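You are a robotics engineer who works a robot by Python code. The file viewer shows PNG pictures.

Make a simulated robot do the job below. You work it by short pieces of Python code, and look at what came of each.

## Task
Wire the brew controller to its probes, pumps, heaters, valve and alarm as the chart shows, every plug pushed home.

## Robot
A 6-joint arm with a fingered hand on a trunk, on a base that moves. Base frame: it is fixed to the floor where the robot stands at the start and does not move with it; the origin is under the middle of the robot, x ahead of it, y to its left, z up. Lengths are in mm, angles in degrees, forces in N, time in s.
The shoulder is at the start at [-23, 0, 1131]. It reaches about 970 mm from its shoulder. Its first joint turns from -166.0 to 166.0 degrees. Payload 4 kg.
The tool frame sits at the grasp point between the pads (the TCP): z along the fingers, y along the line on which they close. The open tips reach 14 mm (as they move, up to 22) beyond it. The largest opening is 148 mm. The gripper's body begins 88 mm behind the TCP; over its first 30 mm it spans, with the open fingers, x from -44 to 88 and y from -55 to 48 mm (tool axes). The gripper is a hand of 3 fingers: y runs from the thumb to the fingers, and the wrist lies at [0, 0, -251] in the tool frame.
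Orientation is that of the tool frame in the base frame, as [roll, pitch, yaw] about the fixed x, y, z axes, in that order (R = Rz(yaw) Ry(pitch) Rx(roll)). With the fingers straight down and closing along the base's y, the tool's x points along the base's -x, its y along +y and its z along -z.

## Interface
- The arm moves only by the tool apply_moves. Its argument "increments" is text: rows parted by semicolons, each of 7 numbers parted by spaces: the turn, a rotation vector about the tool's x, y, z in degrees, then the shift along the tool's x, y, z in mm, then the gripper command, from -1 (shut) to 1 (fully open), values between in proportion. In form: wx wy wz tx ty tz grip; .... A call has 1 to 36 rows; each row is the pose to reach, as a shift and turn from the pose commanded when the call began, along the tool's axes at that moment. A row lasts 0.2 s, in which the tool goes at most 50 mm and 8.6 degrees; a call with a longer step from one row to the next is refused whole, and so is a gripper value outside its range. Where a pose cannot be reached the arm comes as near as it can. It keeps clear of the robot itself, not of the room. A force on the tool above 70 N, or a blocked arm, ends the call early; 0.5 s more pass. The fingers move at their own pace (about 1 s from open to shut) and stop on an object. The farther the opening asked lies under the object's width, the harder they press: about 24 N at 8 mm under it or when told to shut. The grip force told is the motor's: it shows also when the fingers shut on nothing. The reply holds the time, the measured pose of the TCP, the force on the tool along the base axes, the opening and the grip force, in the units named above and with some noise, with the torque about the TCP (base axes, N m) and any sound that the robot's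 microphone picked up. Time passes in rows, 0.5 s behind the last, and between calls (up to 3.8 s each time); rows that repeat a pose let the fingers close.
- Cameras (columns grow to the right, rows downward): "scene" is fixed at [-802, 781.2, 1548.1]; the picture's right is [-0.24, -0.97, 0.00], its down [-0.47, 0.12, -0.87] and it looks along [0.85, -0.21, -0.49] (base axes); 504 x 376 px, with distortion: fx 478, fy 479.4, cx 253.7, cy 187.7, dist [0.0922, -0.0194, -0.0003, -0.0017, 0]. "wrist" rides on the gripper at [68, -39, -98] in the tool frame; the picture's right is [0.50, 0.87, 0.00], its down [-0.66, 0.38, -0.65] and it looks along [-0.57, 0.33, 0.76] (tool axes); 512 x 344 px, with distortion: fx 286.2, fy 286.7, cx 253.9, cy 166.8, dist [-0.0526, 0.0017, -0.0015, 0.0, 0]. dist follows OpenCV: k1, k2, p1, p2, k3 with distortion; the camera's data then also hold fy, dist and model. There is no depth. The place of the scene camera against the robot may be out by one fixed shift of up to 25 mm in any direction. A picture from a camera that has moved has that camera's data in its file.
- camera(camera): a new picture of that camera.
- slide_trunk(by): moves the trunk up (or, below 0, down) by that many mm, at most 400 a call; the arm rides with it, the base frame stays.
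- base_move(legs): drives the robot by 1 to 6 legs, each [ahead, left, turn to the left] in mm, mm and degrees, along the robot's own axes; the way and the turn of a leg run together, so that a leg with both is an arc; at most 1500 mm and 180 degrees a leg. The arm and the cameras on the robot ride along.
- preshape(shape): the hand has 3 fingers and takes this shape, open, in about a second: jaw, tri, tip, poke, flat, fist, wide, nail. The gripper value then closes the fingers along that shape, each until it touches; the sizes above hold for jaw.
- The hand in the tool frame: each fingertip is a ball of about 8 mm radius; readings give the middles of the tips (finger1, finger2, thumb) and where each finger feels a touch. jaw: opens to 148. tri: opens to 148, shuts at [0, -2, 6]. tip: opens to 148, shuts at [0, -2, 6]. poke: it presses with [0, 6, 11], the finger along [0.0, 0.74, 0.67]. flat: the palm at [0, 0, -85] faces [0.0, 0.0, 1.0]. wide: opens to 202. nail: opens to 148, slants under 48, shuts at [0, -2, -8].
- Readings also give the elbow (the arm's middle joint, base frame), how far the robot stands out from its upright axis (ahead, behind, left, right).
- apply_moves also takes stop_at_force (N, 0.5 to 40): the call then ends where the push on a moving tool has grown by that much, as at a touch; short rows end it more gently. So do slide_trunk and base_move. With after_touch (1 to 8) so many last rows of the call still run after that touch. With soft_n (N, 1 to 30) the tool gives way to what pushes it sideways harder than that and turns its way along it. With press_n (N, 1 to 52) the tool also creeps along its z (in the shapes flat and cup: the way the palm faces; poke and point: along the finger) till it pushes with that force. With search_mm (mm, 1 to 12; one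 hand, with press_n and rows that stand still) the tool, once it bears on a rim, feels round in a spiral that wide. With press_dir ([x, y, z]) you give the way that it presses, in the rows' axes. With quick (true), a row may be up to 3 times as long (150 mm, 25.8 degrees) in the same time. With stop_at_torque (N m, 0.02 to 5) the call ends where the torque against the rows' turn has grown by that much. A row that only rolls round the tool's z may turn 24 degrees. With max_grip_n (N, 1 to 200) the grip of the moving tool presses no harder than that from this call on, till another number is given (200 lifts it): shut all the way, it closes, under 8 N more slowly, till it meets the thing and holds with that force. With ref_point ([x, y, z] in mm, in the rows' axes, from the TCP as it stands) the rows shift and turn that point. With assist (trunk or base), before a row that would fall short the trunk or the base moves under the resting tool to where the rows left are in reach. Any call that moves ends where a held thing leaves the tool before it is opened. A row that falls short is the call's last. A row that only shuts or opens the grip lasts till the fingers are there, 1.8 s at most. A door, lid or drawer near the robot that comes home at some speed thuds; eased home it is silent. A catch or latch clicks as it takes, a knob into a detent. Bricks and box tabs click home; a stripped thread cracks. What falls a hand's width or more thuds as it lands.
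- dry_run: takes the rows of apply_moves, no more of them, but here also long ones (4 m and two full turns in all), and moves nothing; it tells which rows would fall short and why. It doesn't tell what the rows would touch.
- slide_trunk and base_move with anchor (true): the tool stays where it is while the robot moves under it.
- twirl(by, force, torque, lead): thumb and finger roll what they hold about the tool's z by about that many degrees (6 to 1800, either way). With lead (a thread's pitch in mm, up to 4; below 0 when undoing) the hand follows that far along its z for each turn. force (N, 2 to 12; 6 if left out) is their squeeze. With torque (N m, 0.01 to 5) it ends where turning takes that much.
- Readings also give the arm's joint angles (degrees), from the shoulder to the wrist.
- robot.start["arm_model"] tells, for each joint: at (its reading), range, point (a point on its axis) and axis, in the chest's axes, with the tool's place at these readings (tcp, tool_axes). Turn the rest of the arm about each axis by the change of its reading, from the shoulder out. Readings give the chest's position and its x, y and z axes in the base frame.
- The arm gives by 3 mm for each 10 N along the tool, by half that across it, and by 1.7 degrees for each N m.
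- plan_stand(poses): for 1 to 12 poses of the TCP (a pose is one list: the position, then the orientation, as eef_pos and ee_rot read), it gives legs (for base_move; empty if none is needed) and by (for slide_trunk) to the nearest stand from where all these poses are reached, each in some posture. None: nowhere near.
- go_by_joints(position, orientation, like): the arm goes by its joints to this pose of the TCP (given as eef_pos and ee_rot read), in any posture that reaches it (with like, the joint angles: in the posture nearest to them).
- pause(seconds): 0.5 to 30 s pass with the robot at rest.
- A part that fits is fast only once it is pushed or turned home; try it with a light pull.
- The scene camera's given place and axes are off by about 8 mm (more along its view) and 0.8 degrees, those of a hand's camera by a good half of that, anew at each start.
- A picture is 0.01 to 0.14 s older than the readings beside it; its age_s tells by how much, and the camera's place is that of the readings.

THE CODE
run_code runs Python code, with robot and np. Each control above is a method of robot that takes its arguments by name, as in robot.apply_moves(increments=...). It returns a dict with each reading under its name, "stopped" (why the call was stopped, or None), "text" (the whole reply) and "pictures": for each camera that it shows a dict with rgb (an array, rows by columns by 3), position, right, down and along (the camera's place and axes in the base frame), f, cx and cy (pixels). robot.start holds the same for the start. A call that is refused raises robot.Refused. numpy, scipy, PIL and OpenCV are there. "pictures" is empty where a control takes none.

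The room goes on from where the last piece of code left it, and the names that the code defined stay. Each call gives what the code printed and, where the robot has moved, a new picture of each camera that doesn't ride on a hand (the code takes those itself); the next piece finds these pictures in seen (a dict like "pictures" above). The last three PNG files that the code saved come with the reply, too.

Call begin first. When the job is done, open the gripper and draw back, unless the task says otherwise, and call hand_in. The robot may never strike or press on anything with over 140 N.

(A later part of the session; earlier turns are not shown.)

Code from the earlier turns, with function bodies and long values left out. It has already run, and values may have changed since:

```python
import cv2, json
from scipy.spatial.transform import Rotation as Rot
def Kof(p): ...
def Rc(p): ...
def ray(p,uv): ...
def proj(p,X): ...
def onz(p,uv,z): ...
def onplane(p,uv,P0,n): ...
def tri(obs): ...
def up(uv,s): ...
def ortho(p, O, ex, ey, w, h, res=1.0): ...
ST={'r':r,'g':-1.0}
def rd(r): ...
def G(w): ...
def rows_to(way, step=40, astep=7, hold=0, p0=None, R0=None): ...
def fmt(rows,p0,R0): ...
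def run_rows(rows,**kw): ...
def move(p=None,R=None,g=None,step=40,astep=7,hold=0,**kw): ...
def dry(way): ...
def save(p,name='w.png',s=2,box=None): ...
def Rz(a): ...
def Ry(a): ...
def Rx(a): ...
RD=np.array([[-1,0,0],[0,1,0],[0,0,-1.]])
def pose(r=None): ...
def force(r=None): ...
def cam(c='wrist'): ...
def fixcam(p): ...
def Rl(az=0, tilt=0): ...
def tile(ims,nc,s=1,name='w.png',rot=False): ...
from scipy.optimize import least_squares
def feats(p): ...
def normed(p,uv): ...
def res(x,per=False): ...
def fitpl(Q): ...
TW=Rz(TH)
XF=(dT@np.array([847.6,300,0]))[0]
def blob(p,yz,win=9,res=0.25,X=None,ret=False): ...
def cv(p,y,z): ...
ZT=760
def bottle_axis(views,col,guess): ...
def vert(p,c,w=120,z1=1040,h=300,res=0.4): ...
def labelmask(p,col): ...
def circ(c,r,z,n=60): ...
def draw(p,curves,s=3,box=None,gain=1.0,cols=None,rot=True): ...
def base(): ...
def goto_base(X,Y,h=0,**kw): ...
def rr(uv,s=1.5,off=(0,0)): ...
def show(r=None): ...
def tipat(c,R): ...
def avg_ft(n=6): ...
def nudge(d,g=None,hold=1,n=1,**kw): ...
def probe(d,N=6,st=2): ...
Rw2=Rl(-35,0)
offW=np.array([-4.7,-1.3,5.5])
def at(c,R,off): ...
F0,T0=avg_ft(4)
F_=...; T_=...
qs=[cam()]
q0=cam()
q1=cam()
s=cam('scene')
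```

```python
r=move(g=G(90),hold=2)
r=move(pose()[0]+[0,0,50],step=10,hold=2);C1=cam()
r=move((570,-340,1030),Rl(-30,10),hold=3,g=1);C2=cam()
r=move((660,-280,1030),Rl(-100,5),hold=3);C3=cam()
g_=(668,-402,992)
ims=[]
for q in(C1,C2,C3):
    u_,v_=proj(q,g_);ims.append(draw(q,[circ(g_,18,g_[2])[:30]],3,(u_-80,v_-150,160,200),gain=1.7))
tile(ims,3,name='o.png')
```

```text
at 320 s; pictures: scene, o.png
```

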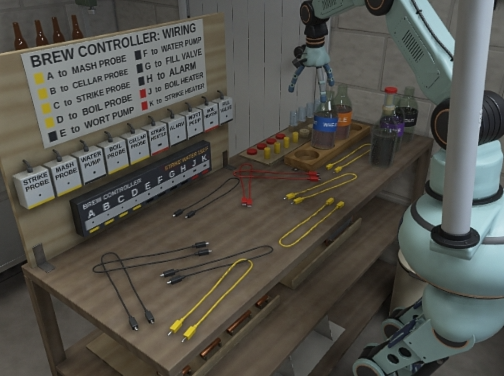

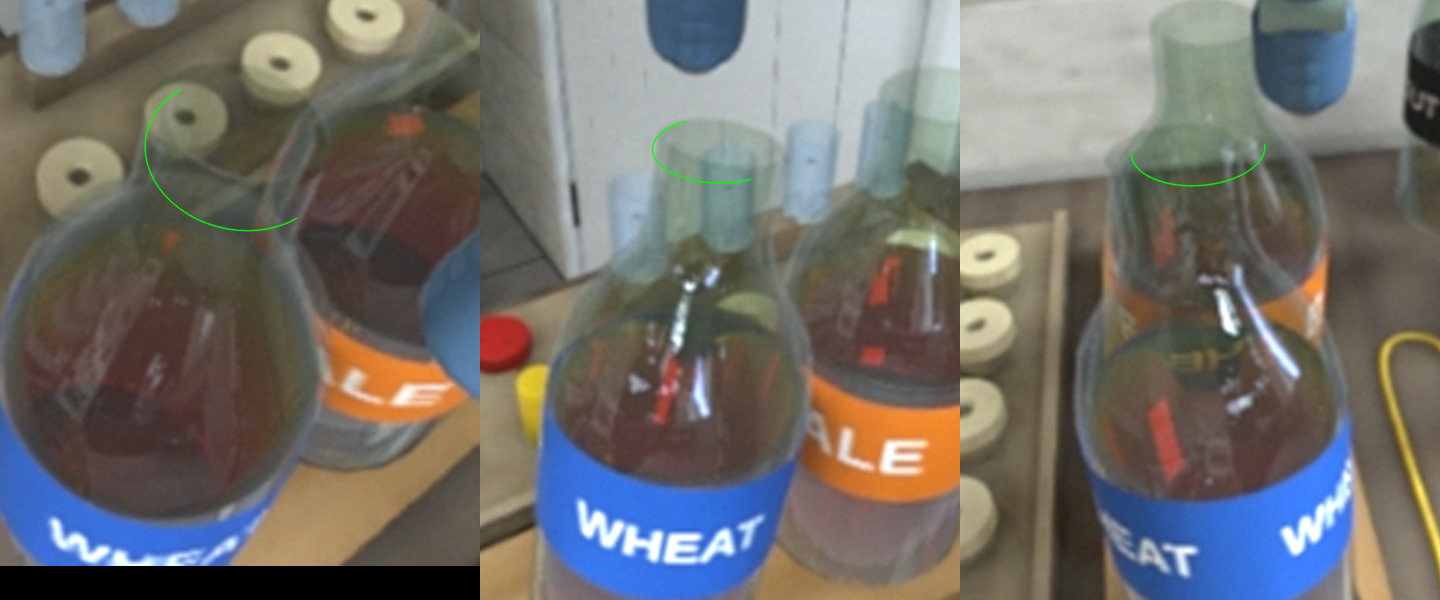

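```python
r=move((600,-300,1060),Rw2,g=G(66))
goto_base(113,-35)
r=move(tipat((671.5,-403,1040),Rw2),Rw2,hold=1)
r=move(tipat((671.5,-403,1005),Rw2),Rw2,step=10,hold=2);show();q0=cam()
r=move(tipat((671,-401.5,973),Rw2),Rw2,step=5,hold=1,stop_at_force=4);show();q1=cam()
tile([draw(q,[circ((672,-405),18,992)[:30]],2,(120,0,280,280),gain=1.6) for q in (q0,q1)],2,name='o.png')
```

```text
base [116.28 -30.86   0.15]
p [ 672.89 -402.86 1012.2 ] F [-0.1   0.08 -0.56] T [ 0.01  0.02 -0.01] {'grip_width': 65.8, 'grip_force': 0.1, 'fingertips': [[35.8, 19.7, 5.4], [-34.6, 19.8, 6.7], [0.4, -41.3, 6.1]], 'stops so far': 1}
p [ 671.83 -402.42  978.8 ] F [ 0.48  0.13 -0.5 ] T [-0.03 -0.    0.02] {'grip_width': 65.8, 'grip_force': 0.0, 'fingertips': [[35.8, 19.7, 5.4], [-34.6, 19.8, 6.7], [0.4, -41.3, 6.1]], 'stops so far': 1}
at 328 s; pictures: scene, o.png
```

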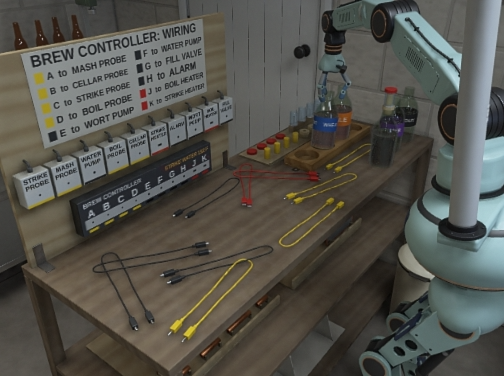

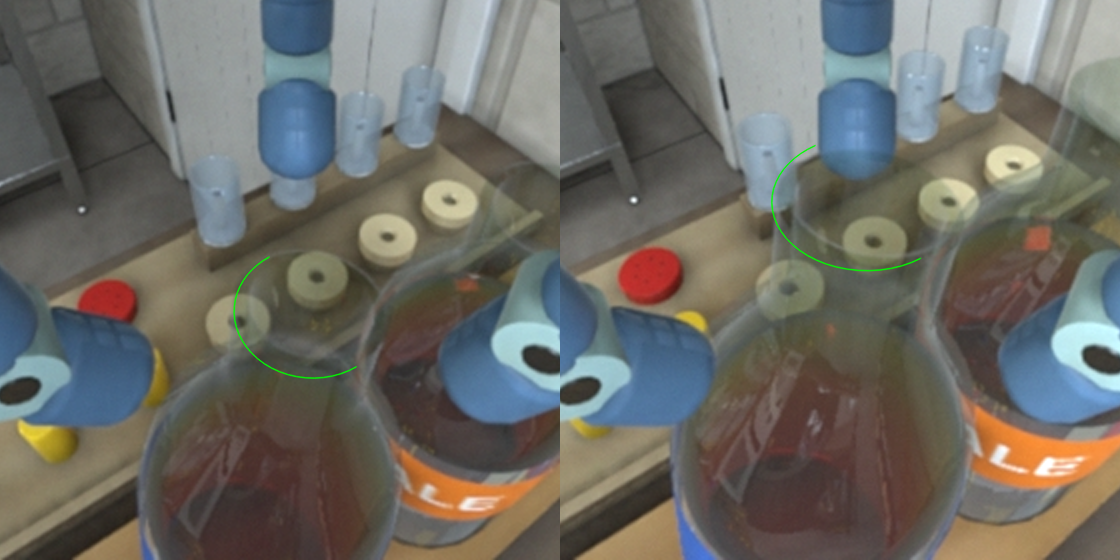

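```python
r=move(g=G(44));r=move(g=-1,hold=4);show()
def ctr():
    P=np.array(ST['r']['fingertips']);A=2*(P[1:,:2]-P[0,:2]);b=(P[1:,:2]**2).sum(1)-(P[0,:2]**2).sum();c=np.linalg.solve(A,b);return np.r_[c,P[:,2].mean()]
offW=ctr();print(offW)
Fw=np.array([0,0,-10.1])
for i in range(16):
    c=pose()[0]+pose()[1]@offW;d=np.array([664,-370])-c[:2];n=np.linalg.norm(d)
    F_=force()-Fw
    dz=np.clip((F_[2]-7)/3,-1.5,1.5)
    nudge([*(d/max(n,1e-6)*min(n,3)),dz],hold=2);F_,T_=avg_ft(1);print(pose()[0]+pose()[1]@offW,F_-Fw,T_)
    if np.linalg.norm(F_[:2])>6: break
```

```text
p [ 672.61 -404.03  977.4 ] F [ 0.06 -0.11 -0.07] T [ 0.1   0.03 -0.05] {'grip_width': 31.1, 'grip_force': 17.2, 'fingertips': [[13.5, 6.7, 5.3], [-25.9, 15.6, 5.3], [0.1, -23.5, 5.9]], 'touch': [[8.2, 6.1, 6.8], [-23.0, 11.9, 4.8], [-2.0, -17.7, 6.0]], 'stops so far': 1}
[-9.03 -1.38  5.5 ]
[ 672.45 -408.09  973.58] [-1.54 -1.44  7.95] [ 0.09  0.02 -0.04]
[ 671.03 -406.5   974.3 ] [-0.94 -1.7   8.81] [0.02 0.04 0.  ]
[ 670.32 -403.19  974.63] [-1.31 -2.8   9.96] [-0.05 -0.03 -0.04]
[ 670.69 -400.58  974.83] [-1.23 -2.9   7.21] [-0.07 -0.07 -0.02]
[ 670.22 -397.92  976.23] [-1.68 -3.14  7.77] [-0.08 -0.07  0.  ]
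[ 669.47 -393.83  976.47] [-1.5  -3.06  8.99] [-0.13 -0.07  0.01]
[ 667.   -391.95  977.77] [-1.45 -3.71  8.84] [-0.15 -0.07 -0.04]
[ 667.85 -389.71  979.08] [-1.19 -4.13  9.57] [-0.16 -0.08 -0.01]
[ 667.42 -386.34  979.68] [-1.89 -4.87  9.37] [-0.17 -0.11  0.  ]
[ 666.64 -384.22  979.47] [-2.48 -5.49  8.28] [-0.2  -0.13  0.  ]
at 343 s; pictures: scene
```

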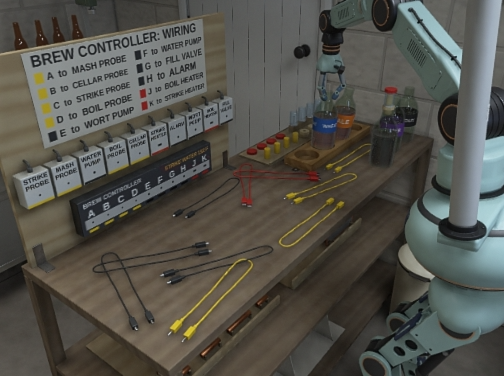

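```python
s=cam('scene');save(s,'s.png',6,(290,50,420,190))
q=cam();save(draw(q,[],2,gain=1.6),s=1);show()
```

```text
p [ 664.09 -375.41  984.9 ] F [-2.48 -5.49 -1.82] T [-0.2  -0.13  0.  ] {'grip_width': 31.5, 'grip_force': 23.7, 'fingertips': [[12.7, 8.0, 6.2], [-24.9, 14.8, 5.0], [-0.6, -21.7, 5.1]], 'touch': [[7.9, 5.3, 5.7], [-21.7, 12.4, 5.0], [-2.7, -18.5, 5.3]], 'stops so far': 1}
at 343 s; pictures: s.png, w.png
```

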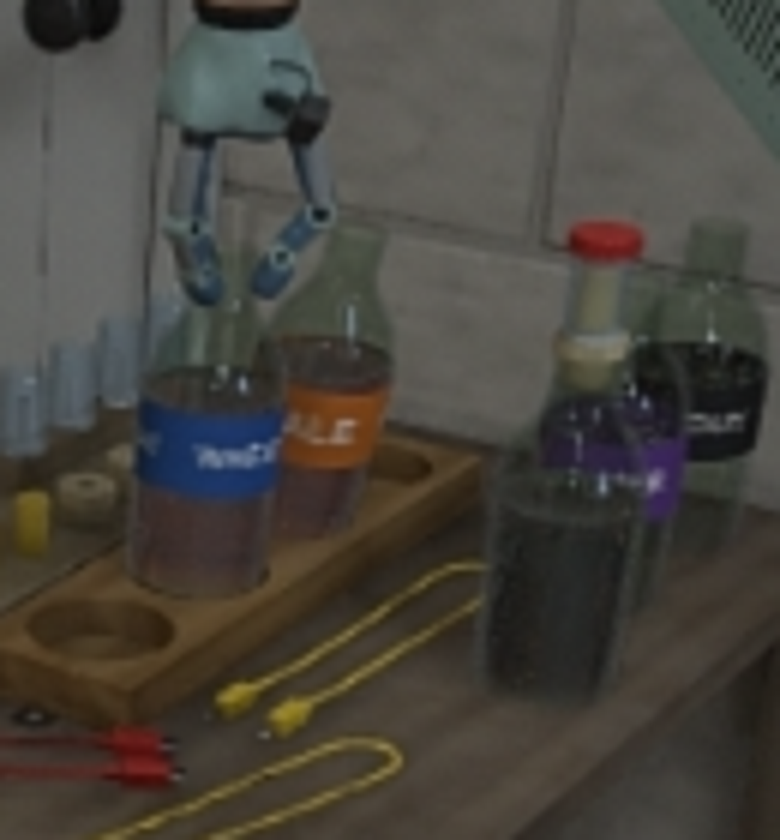

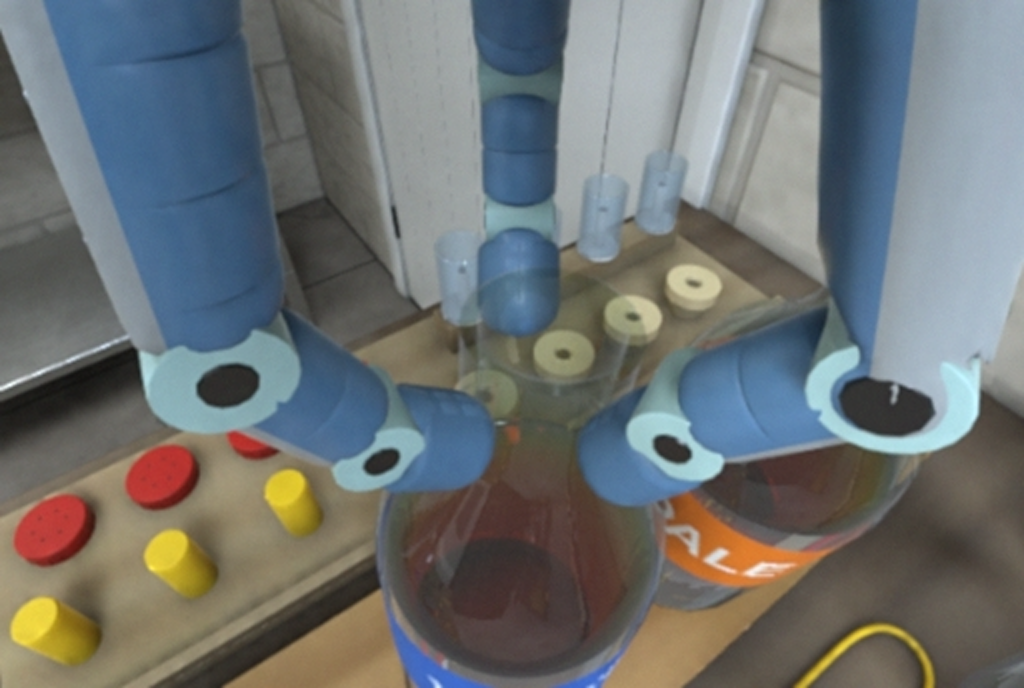

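```python
nudge([0.5,-2,3],n=2);show()
for i in range(4):
    nudge([0,0,3],n=2);show()
r=move(pose()[0]+[0,0,18],step=4,hold=3);show()
F_,T_=avg_ft(6);offW=ctr();print(F_,T_,'com',np.array([T_[1],-T_[0]])/-F_[2]*1000,'grasp',pose()[1]@offW)
s=cam('scene');save(s,'s.png',6,(290,50,420,190))
```

```text
p [ 666.22 -375.91  984.7 ] F [-0.85 -4.39 -5.8 ] T [-0.11 -0.06 -0.05] {'grip_width': 31.4, 'grip_force': 23.9, 'fingertips': [[12.7, 8.0, 6.2], [-26.1, 15.7, 4.5], [-0.6, -21.7, 5.1]], 'touch': [[8.1, 6.3, 5.9], [-22.2, 12.6, 5.5], [-1.7, -17.8, 4.9]], 'stops so far': 1}
p [ 665.9  -375.03  985.4 ] F [  0.59  -0.71 -11.7 ] T [-0.05 -0.07  0.  ] {'grip_width': 31.2, 'grip_force': 24.3, 'fingertips': [[12.7, 8.0, 6.2], [-26.1, 15.7, 4.5], [-0.6, -21.7, 5.1]], 'touch': [[8.7, 6.8, 5.9], [-21.9, 13.1, 4.4], [-2.2, -17.2, 5.0]], 'stops so far': 1}
p [ 666.09 -373.79  989.2 ] F [ -0.39  -0.84 -10.  ] T [-0.04  0.07 -0.03] {'grip_width': 31.2, 'grip_force': 23.8, 'fingertips': [[12.7, 8.0, 6.2], [-26.1, 15.7, 4.5], [-0.6, -21.7, 5.1]], 'touch': [[7.7, 8.1, 6.1], [-22.7, 13.1, 5.3], [-1.7, -16.8, 4.8]], 'stops so far': 1}
p [ 665.8  -374.33  995.8 ] F [  0.48   0.13 -10.4 ] T [-0.06  0.03  0.01] {'grip_width': 31.2, 'grip_force': 23.5, 'fingertips': [[12.7, 8.0, 6.2], [-26.1, 15.7, 4.5], [-0.6, -21.7, 5.1]], 'touch': [[7.7, 6.8, 5.8], [-21.5, 12.3, 5.8], [-2.1, -17.4, 5.2]], 'stops so far': 1}
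p [ 665.48 -374.59  998.4 ] F [ 0.32  0.26 -9.5 ] T [-0.04  0.03  0.01] {'grip_width': 31.3, 'grip_force': 24.3, 'fingertips': [[12.7, 8.0, 6.2], [-25.1, 15.3, 5.1], [-0.6, -21.7, 5.1]], 'touch': [[8.2, 6.9, 5.5], [-21.5, 13.5, 5.2], [-2.3, -16.6, 5.2]], 'stops so far': 1}
p [ 665.63 -374.07 1018.2 ] F [ -0.29   0.43 -10.03] T [-0.04 -0.05  0.01] {'grip_width': 31.3, 'grip_force': 23.7, 'fingertips': [[12.7, 9.6, 6.5], [-25.1, 15.3, 5.1], [-0.6, -21.7, 5.1]], 'touch': [[9.2, 7.4, 5.6], [-22.7, 13.1, 4.9], [-1.9, -17.8, 5.0]], 'stops so far': 1}
[  0.01   0.07 -10.  ] [-0.04 -0.   -0.  ] com [-0.42  4.1 ] grasp [ 3.99 -7.53 -5.15]
at 352 s; pictures: scene, s.png
```

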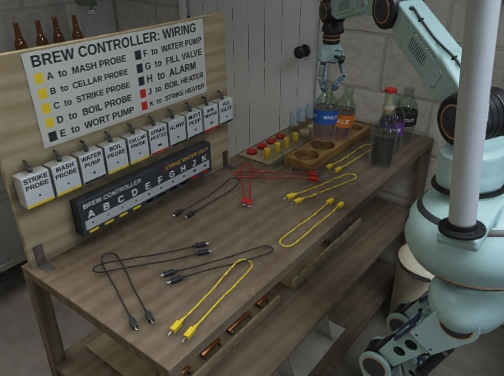

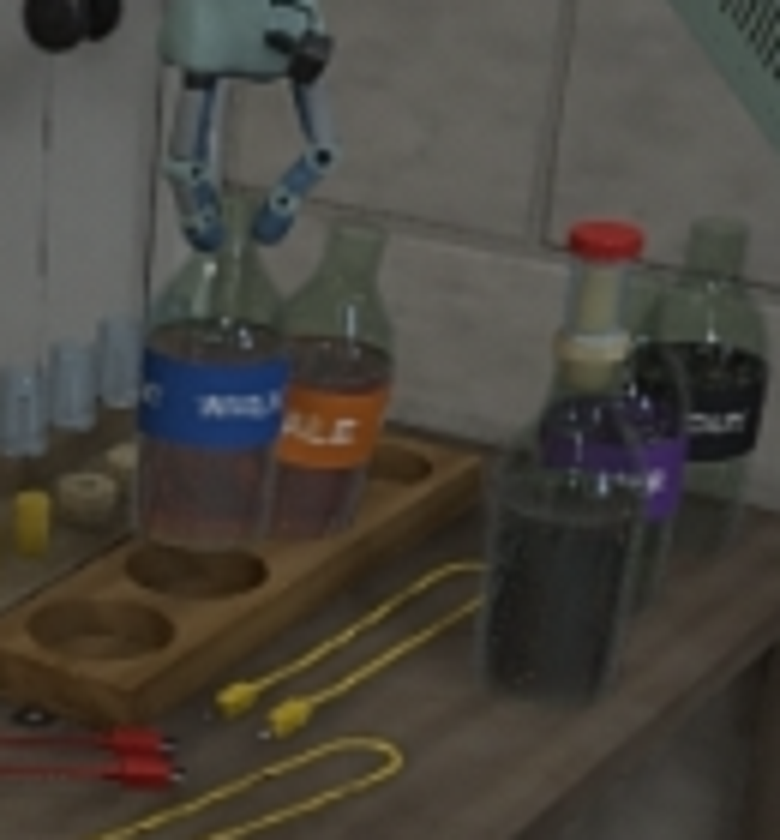

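```python
def plumb(R,dxy,deg):
    d=np.array(dxy,float);d/=np.linalg.norm(d)
    return Rot.from_rotvec(np.radians(deg)*np.array([d[1],-d[0],0])).as_matrix()@R
Rw3=plumb(Rw2,(0.35,-0.93),4.5)
r=move(at((665,-350,1012),Rw3,offW),Rw3,step=6,astep=1.5)
Rw4=Rz(25)@Rw3
r=move(at((630,-90,1010),Rw4,offW),Rw4,step=14,astep=3)
Rw5=Rz(55)@Rw3
r=move(at((650,215,985),Rw5,offW),Rw5,step=14,astep=3,hold=4)
F0,T0=avg_ft(6);offW=ctr();print(F0,T0,'com',np.array([T0[1],-T0[0]])/-F0[2]*1000,'grasp',pose()[1]@offW)
def setdown(z0,off,lim=9,maxn=25):
    c=pose()[0]+pose()[1]@off
    move(at((c[0],c[1],z0),pose()[1],off),step=3,hold=2,stop_at_force=5)
    for i in range(maxn):
        F_,T_=avg_ft(1);d=F_-np.array([0,0,-10.05]);print(pose()[0]+pose()[1]@off,d,T_)
        if d[2]>lim and np.linalg.norm(d[:2])<0.9:break
        k=0.9 if np.linalg.norm(d[:2])>0.6 else 0
        nudge([np.clip(d[0]*k,-2,2),np.clip(d[1]*k,-2,2),-1.5 if d[2]<lim else 0])
setdown(958,offW)
```

```text
[  0.07  -0.05 -10.22] [-0.01  0.06 -0.01] com [5.72 0.75] grasp [ 8.72 -1.15 -4.84]
[650.68 214.23 957.36] [ 0.06 -0.03 -0.11] [ 0.01  0.07 -0.01]
[650.49 213.49 956.56] [-0.74  0.3   2.16] [ 0.01  0.12 -0.02]
[649.43 214.06 956.37] [-0.82  0.34  5.77] [-0.    0.01 -0.01]
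[649.09 214.44 955.97] [-1.17  1.18  9.55] [-0.01  0.03  0.  ]
[645.81 216.08 954.87] [-0.74  1.59  8.9 ] [-0.03  0.04  0.01]
[646.82 218.2  954.77] [-1.32  1.37 11.78] [-0.05 -0.04 -0.02]
[646.15 217.96 955.1 ] [1.39 0.32 9.93] [-0.08 -0.    0.04]
[647.22 218.39 955.28] [-1.07 -1.02  9.91] [-0.06  0.01 -0.03]
[646.32 217.7  955.48] [0.09 1.77 9.89] [-0.05 -0.03  0.02]
[646.8  219.97 955.18] [-0.36 -1.2   9.98] [-0.07  0.    0.  ]
[646.42 219.64 955.18] [ 1.68  0.97 10.34] [-0.05  0.04  0.  ]
[647.51 218.79 954.45] [-2.16  0.17 10.57] [-0.05  0.06 -0.01]
[645.52 218.31 954.97] [ 1.6  -0.33 10.04] [-0.06 -0.   -0.03]
[645.98 218.58 954.97] [-0.5  -0.55  9.98] [-0.07  0.01  0.  ]
at 389 s; pictures: scene
```

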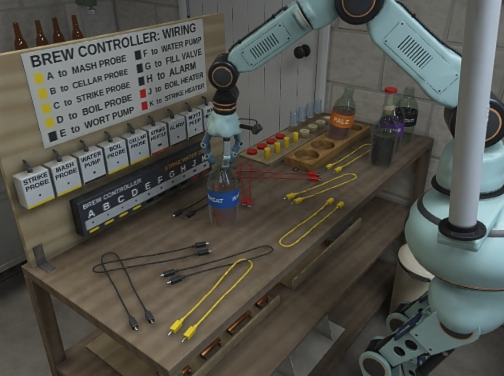

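```python
W_TMP=(pose()[0]+pose()[1]@offW,pose()[1])
for w in(46,58,75):
    r=move(g=G(w),hold=4);show()
r=move(pose()[0]+[0,0,70],step=15)
r=move((520,60,1080),Rl(10,0),g=1,hold=3);C1=cam()
r=move((520,-200,1060),Rl(-45,0),hold=3);C2=cam()
tile([draw(q,[],1.5,gain=1.4) for q in (C1,C2)],2,name='o.png')
```

```text
p [638.51 219.42 960.8 ] F [ 0.51  0.27 -0.86] T [ 0.02 -0.    0.01] {'grip_width': 45.5, 'grip_force': 0.0, 'fingertips': [[26.8, 15.3, 6.2], [-28.3, 16.5, 6.6], [0.0, -30.6, 5.4]], 'touch': [None, [-23.3, 11.6, 6.1], None], 'stops so far': 1}
p [638.11 219.22 960.6 ] F [0.41 0.13 0.17] T [0.02 0.04 0.  ] {'grip_width': 57.9, 'grip_force': 0.0, 'fingertips': [[31.9, 17.4, 6.3], [-32.2, 18.3, 6.0], [0.3, -36.9, 5.7]], 'stops so far': 1}
p [638.11 219.22 960.6 ] F [-0.01  0.02  0.03] T [ 0.02 -0.    0.  ] {'grip_width': 75.0, 'grip_force': 0.0, 'fingertips': [[39.4, 23.2, 5.8], [-38.8, 22.2, 5.1], [-0.2, -45.7, 6.1]], 'stops so far': 1}
at 401 s; pictures: scene, o.png
```

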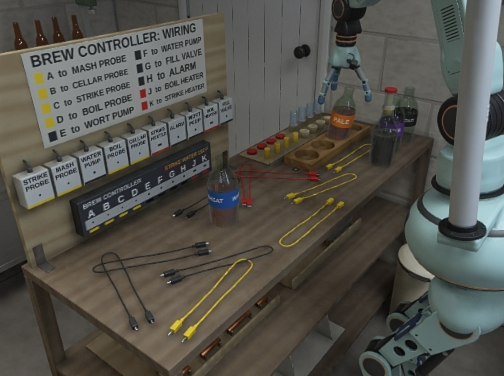

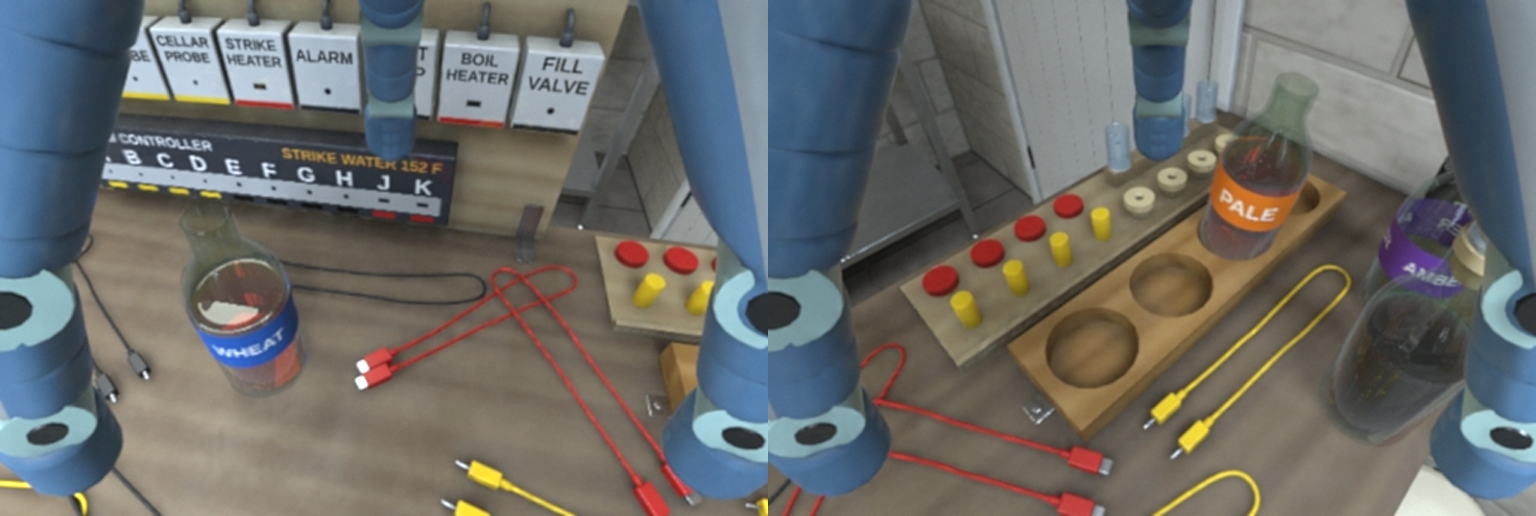

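```python
BOT={'wheat':(647,218,975),'pale':(650,-485,1000),'air':(444,-412,1035),'amber':(450,-540,975),'stout':(450,-660,975)}
def shoulder():
    r=ST['r'];c=TW.T@np.array(r['chest position']);ax=TW.T@np.array(r['chest axes']).T
    return c+ax@np.array([30,0,0])
def armpts(p,R,S=None):
    S=shoulder() if S is None else S
    W=np.array(p)-251*R[:,2];d=W-S;D=np.linalg.norm(d);e=d/D
    a=(376**2-348**2+D*D)/(2*D);h=np.sqrt(max(376**2-a*a,0));upv=np.array([0,0,1.])-e[2]*e;upv/=np.linalg.norm(upv)
    E=S+a*e+h*upv
    pts=[(W+(E-W)*t,60 if t>0 else 68) for t in np.linspace(0,1,9)]+[(E,80)]
    pts+=[(np.array(p)-k*R[:,2],rad) for k,rad in((200,48),(160,45),(115,48),(50,48))]
    pts.append((np.array(p)+R@np.array([72,-41,-103]),22))
    return pts,D
def clear(p,R,S=None):
    pts,D=armpts(p,R,S);out={}
    for k,(x,y,zt) in BOT.items():
        m=1e9
        for c,rad in pts:
            dh=np.hypot(c[0]-x,c[1]-y)
            m=min(m,np.hypot(max(dh-43,0),max(c[2]-(zt-50),0))-rad,np.hypot(max(dh-20,0),max(c[2]-zt,0))-rad)
        out[k]=round(m)
    out['panel']=round(min(XF-c[0]-rad for c,rad in pts if c[1]>-150)) if any(c[1]>-150 for c,_ in pts) else 999
    out['table']=round(min(c[2]-ZT-rad for c,rad in pts));out['reach']=round(D)
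    return out
R_=Rl(0,0)
print(clear((500,60,775),R_))
r=move((500,60,1060),R_,g=-1)
r=move((500,60,795),R_,hold=2);show()
r=move((500,60,750),R_,step=2,stop_at_force=3);show()
for i in range(2):
    F_,T_=avg_ft(2);print(pose()[0],F_);nudge([0,0,-1])
F_,T_=avg_ft(2);print(pose()[0],F_);show()
r=move((500,60,830),R_)
```

```text
{'wheat': 125, 'pale': 460, 'air': 366, 'amber': 500, 'stout': 618, 'panel': 282, 'table': 17, 'reach': 433}
p [501.35  61.49 794.6 ] F [0.47 0.25 0.03] T [0.02 0.01 0.03] {'grip_width': 67.8, 'grip_force': 0.0, 'fingertips': [[24.2, 13.7, 5.4], [-19.9, 10.8, 6.2], [0.3, -66.3, 6.2]], 'stops so far': 1}
STOPPED: stopped in row 11: the force on the tool changed by as much as was asked; the commanded pose now lies on the row's line, as far along as the tool got
p [499.41  59.96 775.9 ] F [-0.24  0.18 -0.4 ] T [-0.    0.03  0.05] {'stopped': "stopped in row 11: the force on the tool changed by as much as was asked; the commanded pose now lies on the row's line, as far along as the tool got", 'grip_width': 18.4, 'grip_force': 0.0, 'fingertips': [[5.8, 2.2, 7.3], [-6.2, 1.4, 7.1], [0.2, -31.3, 5.5]], 'stops so far': 1, 'stopped in row 11': "the force on the tool changed by as much as was asked; the commanded pose now lies on the row's line, as far along as the tool got"}
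[499.43  59.82 776.  ] [-0.08 -0.04  0.51]
[499.94  59.67 775.7 ] [0.37 0.09 1.62]
[500.    59.75 775.5 ] [0.42 0.05 5.79]
p [500.    59.75 775.5 ] F [0.37 0.01 5.43] T [ 0.01 -0.03  0.01] {'grip_width': 0.1, 'grip_force': 23.0, 'fingertips': [[5.5, 3.5, 6.4], [-5.0, 2.4, 6.0], [-0.2, -6.2, 4.8]], 'stops so far': 1}
at 413 s; pictures: scene
```

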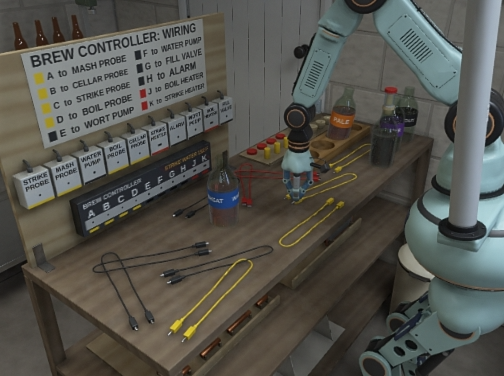

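```python
ZT=762
def tips(): 
    r=ST['r'];return (r['t'],r['grip_width'],r['grip_force'],r['fingertips'],r.get('touch'))
for sh in('jaw','tip'):
    rd(robot.preshape(shape=sh));ST['g']=1
    for w in(60,40,30,20,12):
        r=move(g=G(w),hold=3);print(sh,w,tips())
    r=move(g=G(50),hold=3);print(tips())
    for i in range(3):
        nudge([0,0,2],g=-1,hold=0);print('shutting',tips())
```

```text
jaw 60 (416.3, 59.7, 0.1, [[32.0, 19.0, 6.1], [-32.9, 18.9, 5.9], [0.2, -38.4, 5.5]], None)
jaw 40 (417.9, 40.1, 0.0, [[23.3, 14.4, 6.3], [-24.2, 14.2, 5.5], [-0.4, -28.1, 5.2]], None)
jaw 30 (419.3, 30.7, 0.0, [[19.3, 11.1, 6.8], [-18.8, 10.9, 6.1], [-0.7, -23.6, 6.2]], None)
jaw 20 (420.5, 19.6, 0.0, [[15.3, 9.6, 5.8], [-15.4, 9.6, 5.7], [0.5, -16.9, 5.9]], None)
jaw 12 (422.1, 12.1, 0.0, [[11.6, 7.4, 6.4], [-12.1, 6.9, 5.8], [0.2, -14.1, 6.1]], None)
(423.5, 49.7, 0.0, [[27.5, 16.8, 5.1], [-28.3, 16.0, 6.1], [0.5, -33.3, 5.5]], None)
shutting (424.2, 35.5, 0.1, [[22.9, 12.7, 6.3], [-22.4, 13.4, 6.4], [0.4, -25.9, 6.4]], None)
shutting (424.9, 11.2, 0.1, [[13.9, 8.3, 5.9], [-10.9, 6.8, 5.5], [-0.8, -13.0, 5.6]], None)
shutting (425.7, 0.0, 23.7, [[7.0, 4.0, 4.9], [-6.0, 3.9, 6.7], [-0.6, -6.0, 5.8]], None)
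tip 60 (429.2, 60.5, 0.1, [[32.2, 19.0, 5.3], [-31.4, 19.0, 6.1], [0.1, -38.3, 6.4]], None)
tip 40 (430.8, 38.7, 0.1, [[24.0, 13.3, 5.6], [-24.9, 13.9, 5.8], [0.3, -28.0, 6.1]], None)
tip 30 (432.4, 29.6, 0.0, [[20.6, 10.1, 6.2], [-20.2, 11.2, 5.2], [-0.1, -22.3, 5.8]], None)
tip 20 (433.8, 19.6, 0.1, [[16.0, 8.7, 6.2], [-15.6, 9.3, 5.7], [-0.8, -18.4, 6.2]], None)
tip 12 (435.4, 12.6, 0.0, [[12.3, 7.7, 6.0], [-12.0, 7.2, 6.0], [-0.2, -13.7, 6.4]], None)
(436.8, 50.8, 0.0, [[28.7, 16.0, 5.9], [-28.6, 16.5, 5.7], [-0.1, -32.9, 5.8]], None)
shutting (437.5, 37.8, 0.2, [[24.5, 13.9, 5.3], [-24.2, 14.1, 6.5], [-0.2, -24.9, 6.1]], None)
shutting (438.2, 15.2, 0.1, [[14.4, 9.9, 5.4], [-15.1, 9.3, 6.3], [0.0, -13.2, 6.0]], None)
shutting (439.0, 0.0, 6.6, [[7.7, 4.6, 7.0], [-7.6, 5.7, 7.8], [-0.1, -5.8, 6.9]], None)
at 439 s; pictures: scene
```

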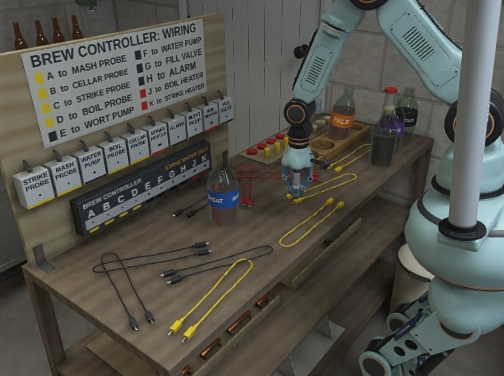

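```python
def Rg(az,t=45): return Rz(az)@Ry(-t)@Rz(-150)@RD
rd(robot.preshape(shape='tri'));ST['g']=1
PV=[]
for pp,R in [((545,-10,830),Rl(-15,-10)),((545,-10,820),Rl(-60,10)),((560,-20,830),Rl(-110,10)),((560,-170,830),Rl(-20,-10)),((555,-170,820),Rl(20,10))]:
    c=clear(pp,R);print(c)
    r=move(pp,R,hold=3);PV.append(cam())
tile(PV,3,rot=True)
```

```text
{'wheat': 157, 'pale': 376, 'air': 316, 'amber': 446, 'stout': 561, 'panel': 195, 'table': 69, 'reach': 499}
{'wheat': 142, 'pale': 404, 'air': 330, 'amber': 454, 'stout': 573, 'panel': 259, 'table': 59, 'reach': 441}
{'wheat': 89, 'pale': 390, 'air': 326, 'amber': 449, 'stout': 567, 'panel': 208, 'table': 69, 'reach': 490}
{'wheat': 308, 'pale': 222, 'air': 178, 'amber': 295, 'stout': 409, 'panel': 322, 'table': 69, 'reach': 535}
{'wheat': 313, 'pale': 237, 'air': 143, 'amber': 272, 'stout': 391, 'panel': 390, 'table': 59, 'reach': 454}
at 452 s; pictures: scene, w.png
```

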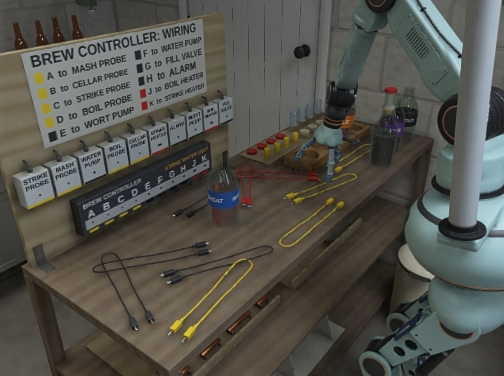

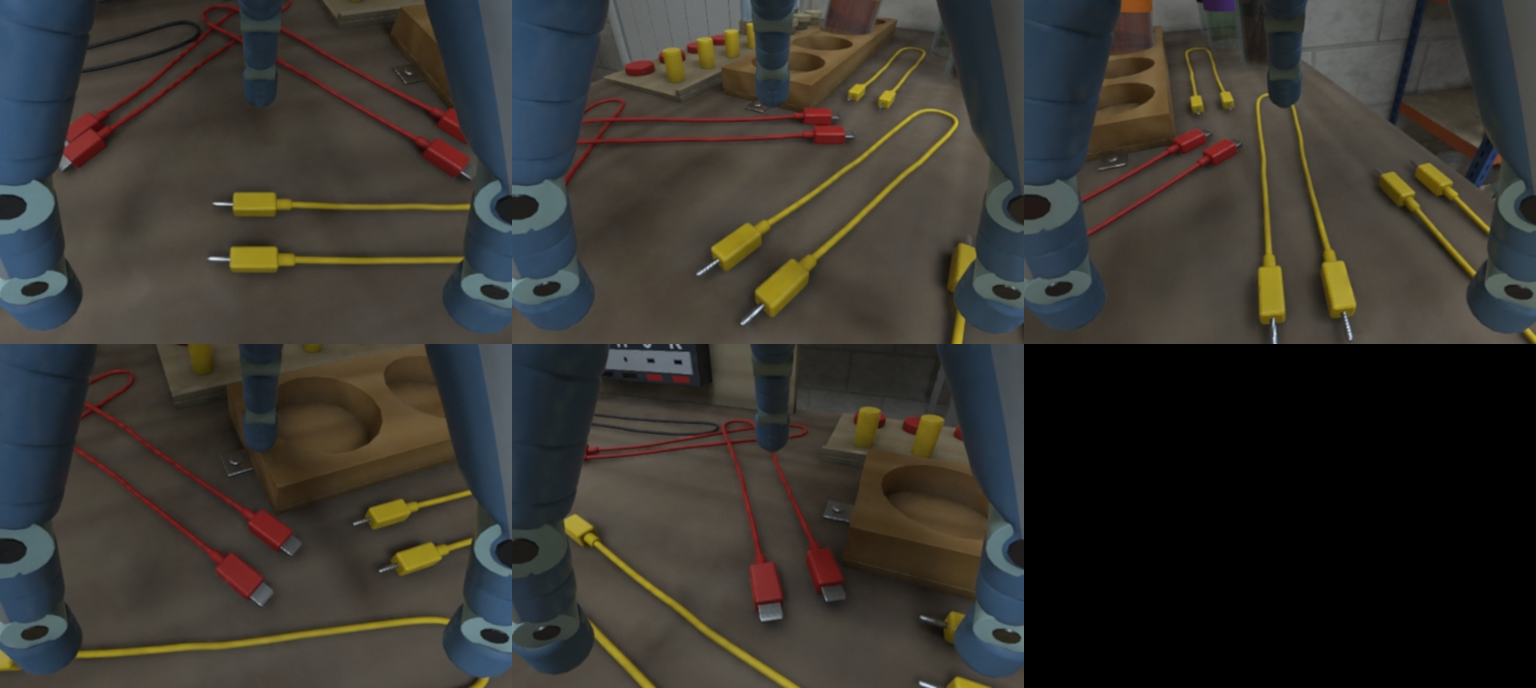

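```python
ims=[]
for q,c in [(PV[0],(553,-3,768)),(PV[1],(553,-3,768)),(PV[2],(553,-3,768)),(PV[3],(578,-180,767)),(PV[4],(578,-180,767)),(PV[1],(578,-180,767))]:
    u_,v_=proj(q,c);ims.append(draw(q,[],4,(u_-63,v_-60,126,120),gain=1.5))
tile(ims,3,name='o.png')
```

```text
at 452 s; pictures: o.png
```

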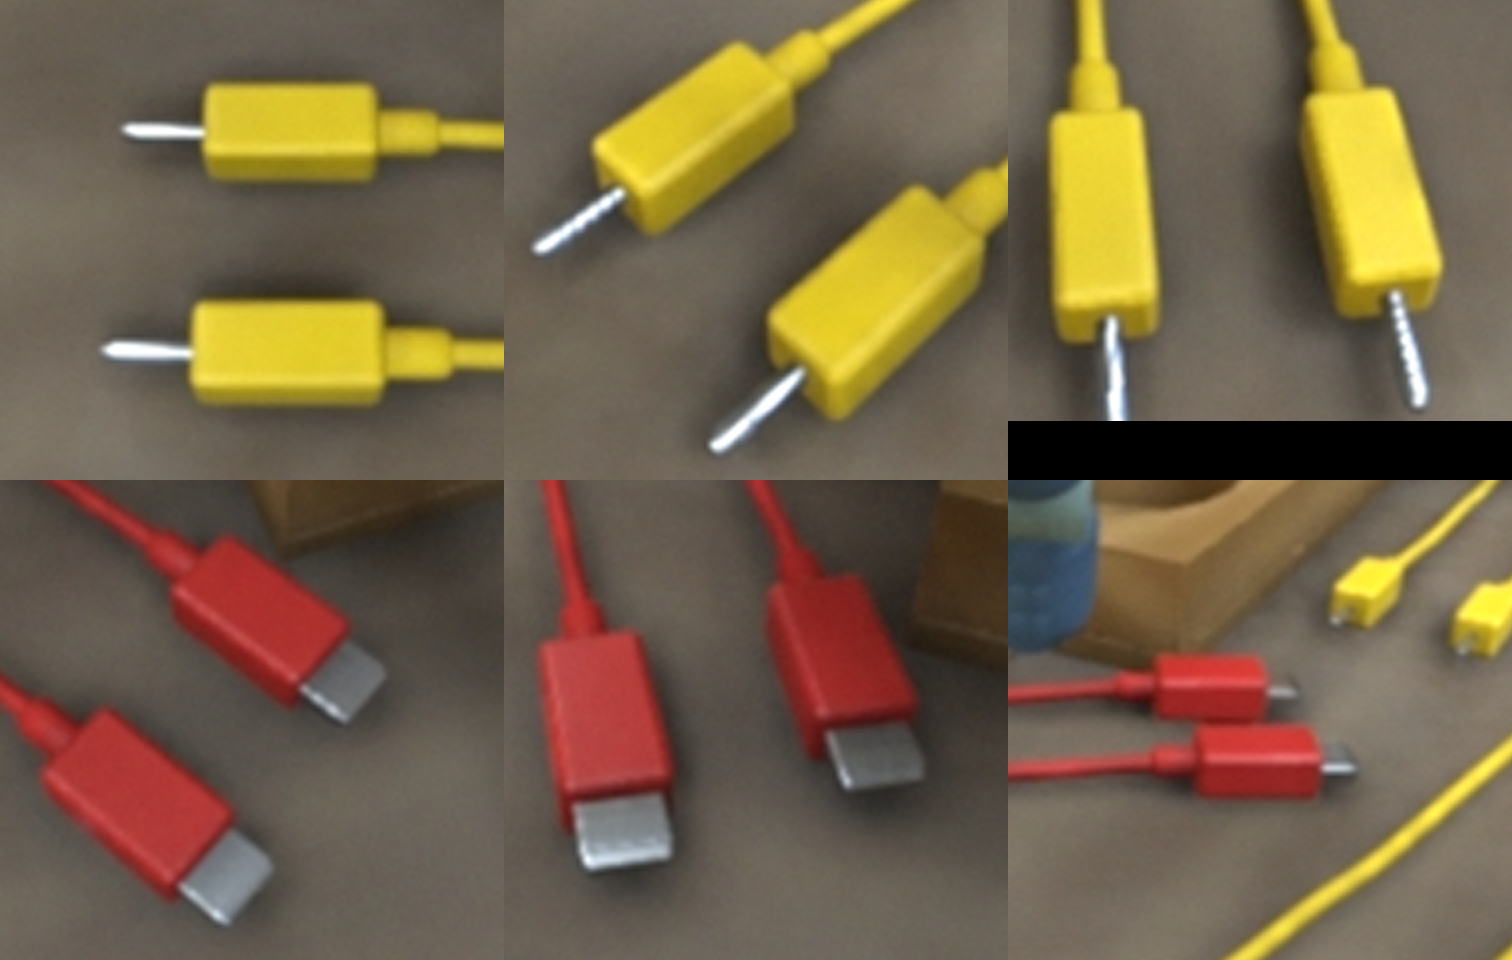

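```python
from scipy.ndimage import map_coordinates, gaussian_filter
from scipy.spatial import ConvexHull
# plug frame: origin = centre of body, x toward the tip, z up
PM={'y':dict(L=28,W=14,H=12,pl=14,pw=3.5,ph=3.5,bl=10,bd=7),
    'k':dict(L=28,W=14,H=12,pl=10,pw=5.5,ph=5.5,bl=10,bd=7),
    'r':dict(L=28,W=16,H=10,pl=12,pw=12,ph=4.5,bl=10,bd=7)}
SG=np.array([[a,b,c] for a in(-1,1) for b in(-1,1) for c in(-1,1)],float)
def parts(m):
    er=1.2
    body=(SG*(np.array([m['L'],m['W'],m['H']])/2-er),er)
    if m['pw']>8:
        pin=(SG*(np.array([m['pl'],m['pw'],m['ph']])/2-0.5)+[m['L']/2+m['pl']/2,0,0],0.5)
    else:
        a=np.linspace(0,2*np.pi,12,endpoint=False);rr_=m['pw']/2;e=min(rr_*0.8,1.4)
        ring=np.c_[np.zeros(12),np.cos(a),np.sin(a)]*(rr_-e)
        pin=(np.vstack([ring+[m['L']/2,0,0],ring+[m['L']/2+m['pl']-e,0,0]]),e)
    a=np.linspace(0,2*np.pi,12,endpoint=False);ring=np.c_[np.zeros(12),np.cos(a),np.sin(a)]*(m['bd']/2-0.5)
    boot=(np.vstack([ring+[-m['L']/2,0,0],ring+[-m['L']/2-m['bl']+0.5,0,0]]),0.5)
    return [body,pin,boot]
def fproj(p,X):
    c=(X-p['position'])@np.array([p['right'],p['down'],p['along']]).T
    x=c[:,0]/c[:,2];y=c[:,1]/c[:,2];r2=x*x+y*y;k1,k2,p1,p2,k3=p['dist'];f=1+k1*r2+k2*r2*r2
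    return np.c_[p['f']*(x*f+2*p1*x*y+p2*(r2+2*x*x))+p['cx'],p['fy']*(y*f+p1*(r2+2*y*y)+2*p2*x*y)+p['cy']],c[:,2]
def outlines(p,m,c,R):
    out=[]
    for P,e in parts(m):
        uv,z=fproj(p,c+P@R.T);a=np.linspace(0,2*np.pi,16,endpoint=False)
        pts=(uv[:,None,:]+(e*p['f']/z)[:,None,None]*np.c_[np.cos(a),np.sin(a)][None]).reshape(-1,2)
        h=ConvexHull(pts);out.append(pts[h.vertices])
    return out
def fingermask(p):
    a=cv2.GaussianBlur(p['rgb'],(0,0),1).astype(float);s=a.sum(2)+1
    mk=((a[...,2]-a[...,0])/s>0.13)&(a[...,2]>35)|(((a[...,1]-a[...,0])/s>0.06)&((a[...,2]-a[...,0])/s>0.055)&(s>200))
    return cv2.morphologyEx(mk.astype(np.uint8),cv2.MORPH_OPEN,np.ones((5,5),np.uint8))
def samples(p,m,c,R,use=(0,1,2),occ=None,ds=2.0):
    PP=parts(m);OL=outlines(p,m,c,R);S=[]
    for k in use:
        P,e=PP[k];uv,z=fproj(p,c+P@R.T);h=ConvexHull(uv,qhull_options='QJ').vertices
        for i,j in zip(h,np.roll(h,-1)):
            t=uv[j]-uv[i];Ln=np.linalg.norm(t)
            if Ln<1e-3: continue
            n=np.array([t[1],-t[0]])/Ln
            ns=int(Ln/ds)
            if ns==0:
                if k==1 and P[i,0]>m['L']/2+3 and P[j,0]>m['L']/2+3: ns=1
                else: continue
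            for f in (np.arange(ns)+.5)/ns:
                q=uv[i]+t*f+n*e*p['f']/z[i]
                if not(6<q[0]<505 and 6<q[1]<337): continue
                if any(cv2.pointPolygonTest(OL[o].astype(np.float32),(float(q[0]),float(q[1])),True)>-2.0 for o in range(3) if o!=k): continue
                if k==2 and P[i,0]<-m['L']/2-3 and P[j,0]<-m['L']/2-3: continue
                if occ is not None and occ[int(round(q[1])),int(round(q[0]))]: continue
                S.append((k,i,j,f,*n,*q))
    return np.array(S)
def lum(p):
    if 'lab' not in p:
        a=p['rgb'].astype(np.float32);p['lab']=gaussian_filter(np.log(a+12),(0.6,0.6,0));p['lin']=gaussian_filter(a,(0.6,0.6,0))
        p['occ']=cv2.dilate(fingermask(p),np.ones((5,5),np.uint8))
    return p['lin']
def search(p,S,rng,col):
    I=lum(p);t=np.arange(-rng-1,rng+1.01,0.25)
    q=S[:,6:8,None]+S[:,4:6,None]*t[None,None,:];tn=np.c_[-S[:,5],S[:,4]]
    V=sum(np.stack([map_coordinates(I[...,ch],[q[:,1]+tn[:,1:2]*o,q[:,0]+tn[:,0:1]*o],order=1,mode='nearest') for ch in range(3)],-1) for o in(-1,0,1))/3
    D=(V[:,8:]-V[:,:-8])/2;tt=t[4:-4]
    if col=='y': g=-(0.5*D[...,0]+0.5*D[...,1]-1.0*D[...,2])
    elif col=='r': g=-(D[...,0]-0.6*D[...,1]-0.4*D[...,2])
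    else: g=D.mean(-1)*1.5
    pin=S[:,0]==1;g[pin]=np.abs(D[pin].mean(-1))
    gw=g*np.exp(-0.5*(tt/(rng*0.9))**2)
    k=gw.argmax(1);st=g[np.arange(len(k)),k]
    ok=(k>0)&(k<len(tt)-1)&(st>2.5)
    return S[:,6:8]+S[:,4:6]*tt[k][:,None],np.where(ok,np.clip(st/8,0.3,1),0)*np.where(pin,0.6,1)
def edge_res(p,m,c,R,S,Q):
    PP=parts(m);out=np.zeros(len(S))
    for k in range(3):
        mk=S[:,0]==k
        if not mk.any(): continue
        P,e=PP[k];s=S[mk];X=P[s[:,1].astype(int)]*(1-s[:,3:4])+P[s[:,2].astype(int)]*s[:,3:4]
        uv,z=fproj(p,c+X@R.T);out[mk]=((uv-Q[mk])*s[:,4:6]).sum(1)+e*p['f']/z
    return out
def fit(views,col,x0,model,prior=None,rngs=(8,6,4,3,2,2),use=(0,1,2)):
    # model(x,i)->(m,c,R)
    x=np.array(x0,float)
    for rng in rngs:
        D=[]
        for i,p in enumerate(views):
            lum(p);S=samples(p,*model(x,i),use=use if rng<5 else (0,2),occ=p['occ'])
            if len(S)==0: D.append(None);continue
            D.append((S,*search(p,S,rng,col)))
        def f(x):
            r=[edge_res(p,*model(x,i),D[i][0],D[i][1])*D[i][2] for i,p in enumerate(views) if D[i] is not None]
            r=np.concatenate(r);sc=max(0.4,rng*0.25)
            r=np.sign(r)*sc*np.sqrt(np.log1p((r/sc)**2))
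            return np.r_[r,prior(x)] if prior else r
        s=least_squares(f,x,diff_step=None,x_scale=1.0,max_nfev=15);x=s.x
    r=np.concatenate([edge_res(p,*model(x,i),D[i][0],D[i][1])[D[i][2]>0] for i,p in enumerate(views) if D[i] is not None])
    nS=sum(len(d[0]) for d in D if d is not None)
    try: sd=np.sqrt(np.diag(np.linalg.inv(s.jac.T@s.jac)))*0.5
    except Exception: sd=None
    return x,dict(n=len(r),inl=round(float((np.abs(r)<0.8).sum()/nS),2),mad=round(float(np.median(np.abs(r))),2),sd=sd)
def overlay(p,items,center,half=(60,50),s=4,gain=1.5,pts=(),rot=True):
    a=np.clip(p['rgb'].astype(float)*gain,0,255).astype(np.uint8);a=cv2.resize(a,None,fx=s,fy=s,interpolation=cv2.INTER_CUBIC)
    for m,c,R in items:
        for o in outlines(p,m,c,R): cv2.polylines(a,[np.round(((o+.5)*s-.5)*16).astype(np.int32)],True,(0,255,60),1,cv2.LINE_AA,4)
    for X in pts:
        uv=(proj(p,X)+.5)*s-.5;cv2.drawMarker(a,(int(round(uv[0])),int(round(uv[1]))),(255,0,255),cv2.MARKER_CROSS,9,1)
    u_,v_=proj(p,center);x0=int(np.clip(u_-half[0],0,512-2*half[0]));y0=int(np.clip(v_-half[1],0,344-2*half[1]))
    a=a[y0*s:(y0+2*half[1])*s,x0*s:(x0+2*half[0])*s]
    return np.ascontiguousarray(a[::-1,::-1]) if rot else a
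ims=[]
for col,views,g in [('y',PV[:3],(571,-12,76)),('y',PV[:3],(535,-3,76)),('r',PV[3:5],(570,-160,-150)),('r',PV[3:5],(593,-190,-150))]:
    # first each view alone on the bench
    xs=[]
    for q in views:
        md=lambda x,i:(PM[col],np.array([x[0],x[1],ZT+PM[col]['H']/2]),Rz(x[2]))
        x,info=fit([q],col,g,md,rngs=(14,10,6,4,3));xs.append(x)
    x0=np.r_[PM[col]['L'],PM[col]['W'],PM[col]['H'],PM[col]['pl'],PM[col]['pw'],PM[col]['ph'],np.ravel(xs)]
    def md(x,i):
        m=dict(PM[col],L=x[0],W=x[1],H=x[2],pl=x[3],pw=x[4],ph=x[5]);return m,np.array([x[6+3*i],x[7+3*i],ZT+x[2]/2]),Rz(x[8+3*i])
    x,info=fit(views,col,x0,md,prior=lambda x:(x-x0)*0.05,rngs=(4,3,3,2,2));print(col,x,info['inl'],info['mad'])
    ims+=[overlay(q,[md(x,i)],md(x,i)[1],(45,40)) for i,q in enumerate(views)]
tile(ims,4,name='o.png')
```

```text
y [ 27.23  12.6   11.07  13.35   1.68   3.5  568.9  -13.59  74.89 569.37 -13.2   75.02 570.98 -12.61  75.31] 0.99 0.08
y [ 27.06  12.25  11.88  13.38   1.3    3.5  534.24  -4.34  74.95 534.58  -3.74  75.18 536.78  -3.32  74.77] 0.97 0.08
r [  27.04   15.32   10.33   12.02   11.17    5.05  570.43 -158.49 -150.08  568.72 -160.23 -150.3 ] 0.83 0.05
r [  26.31   15.03   11.35    9.33   10.07    6.05  594.06 -187.36 -150.31  591.57 -189.16 -150.47] 0.93 0.06
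at 452 s; pictures: o.png
```

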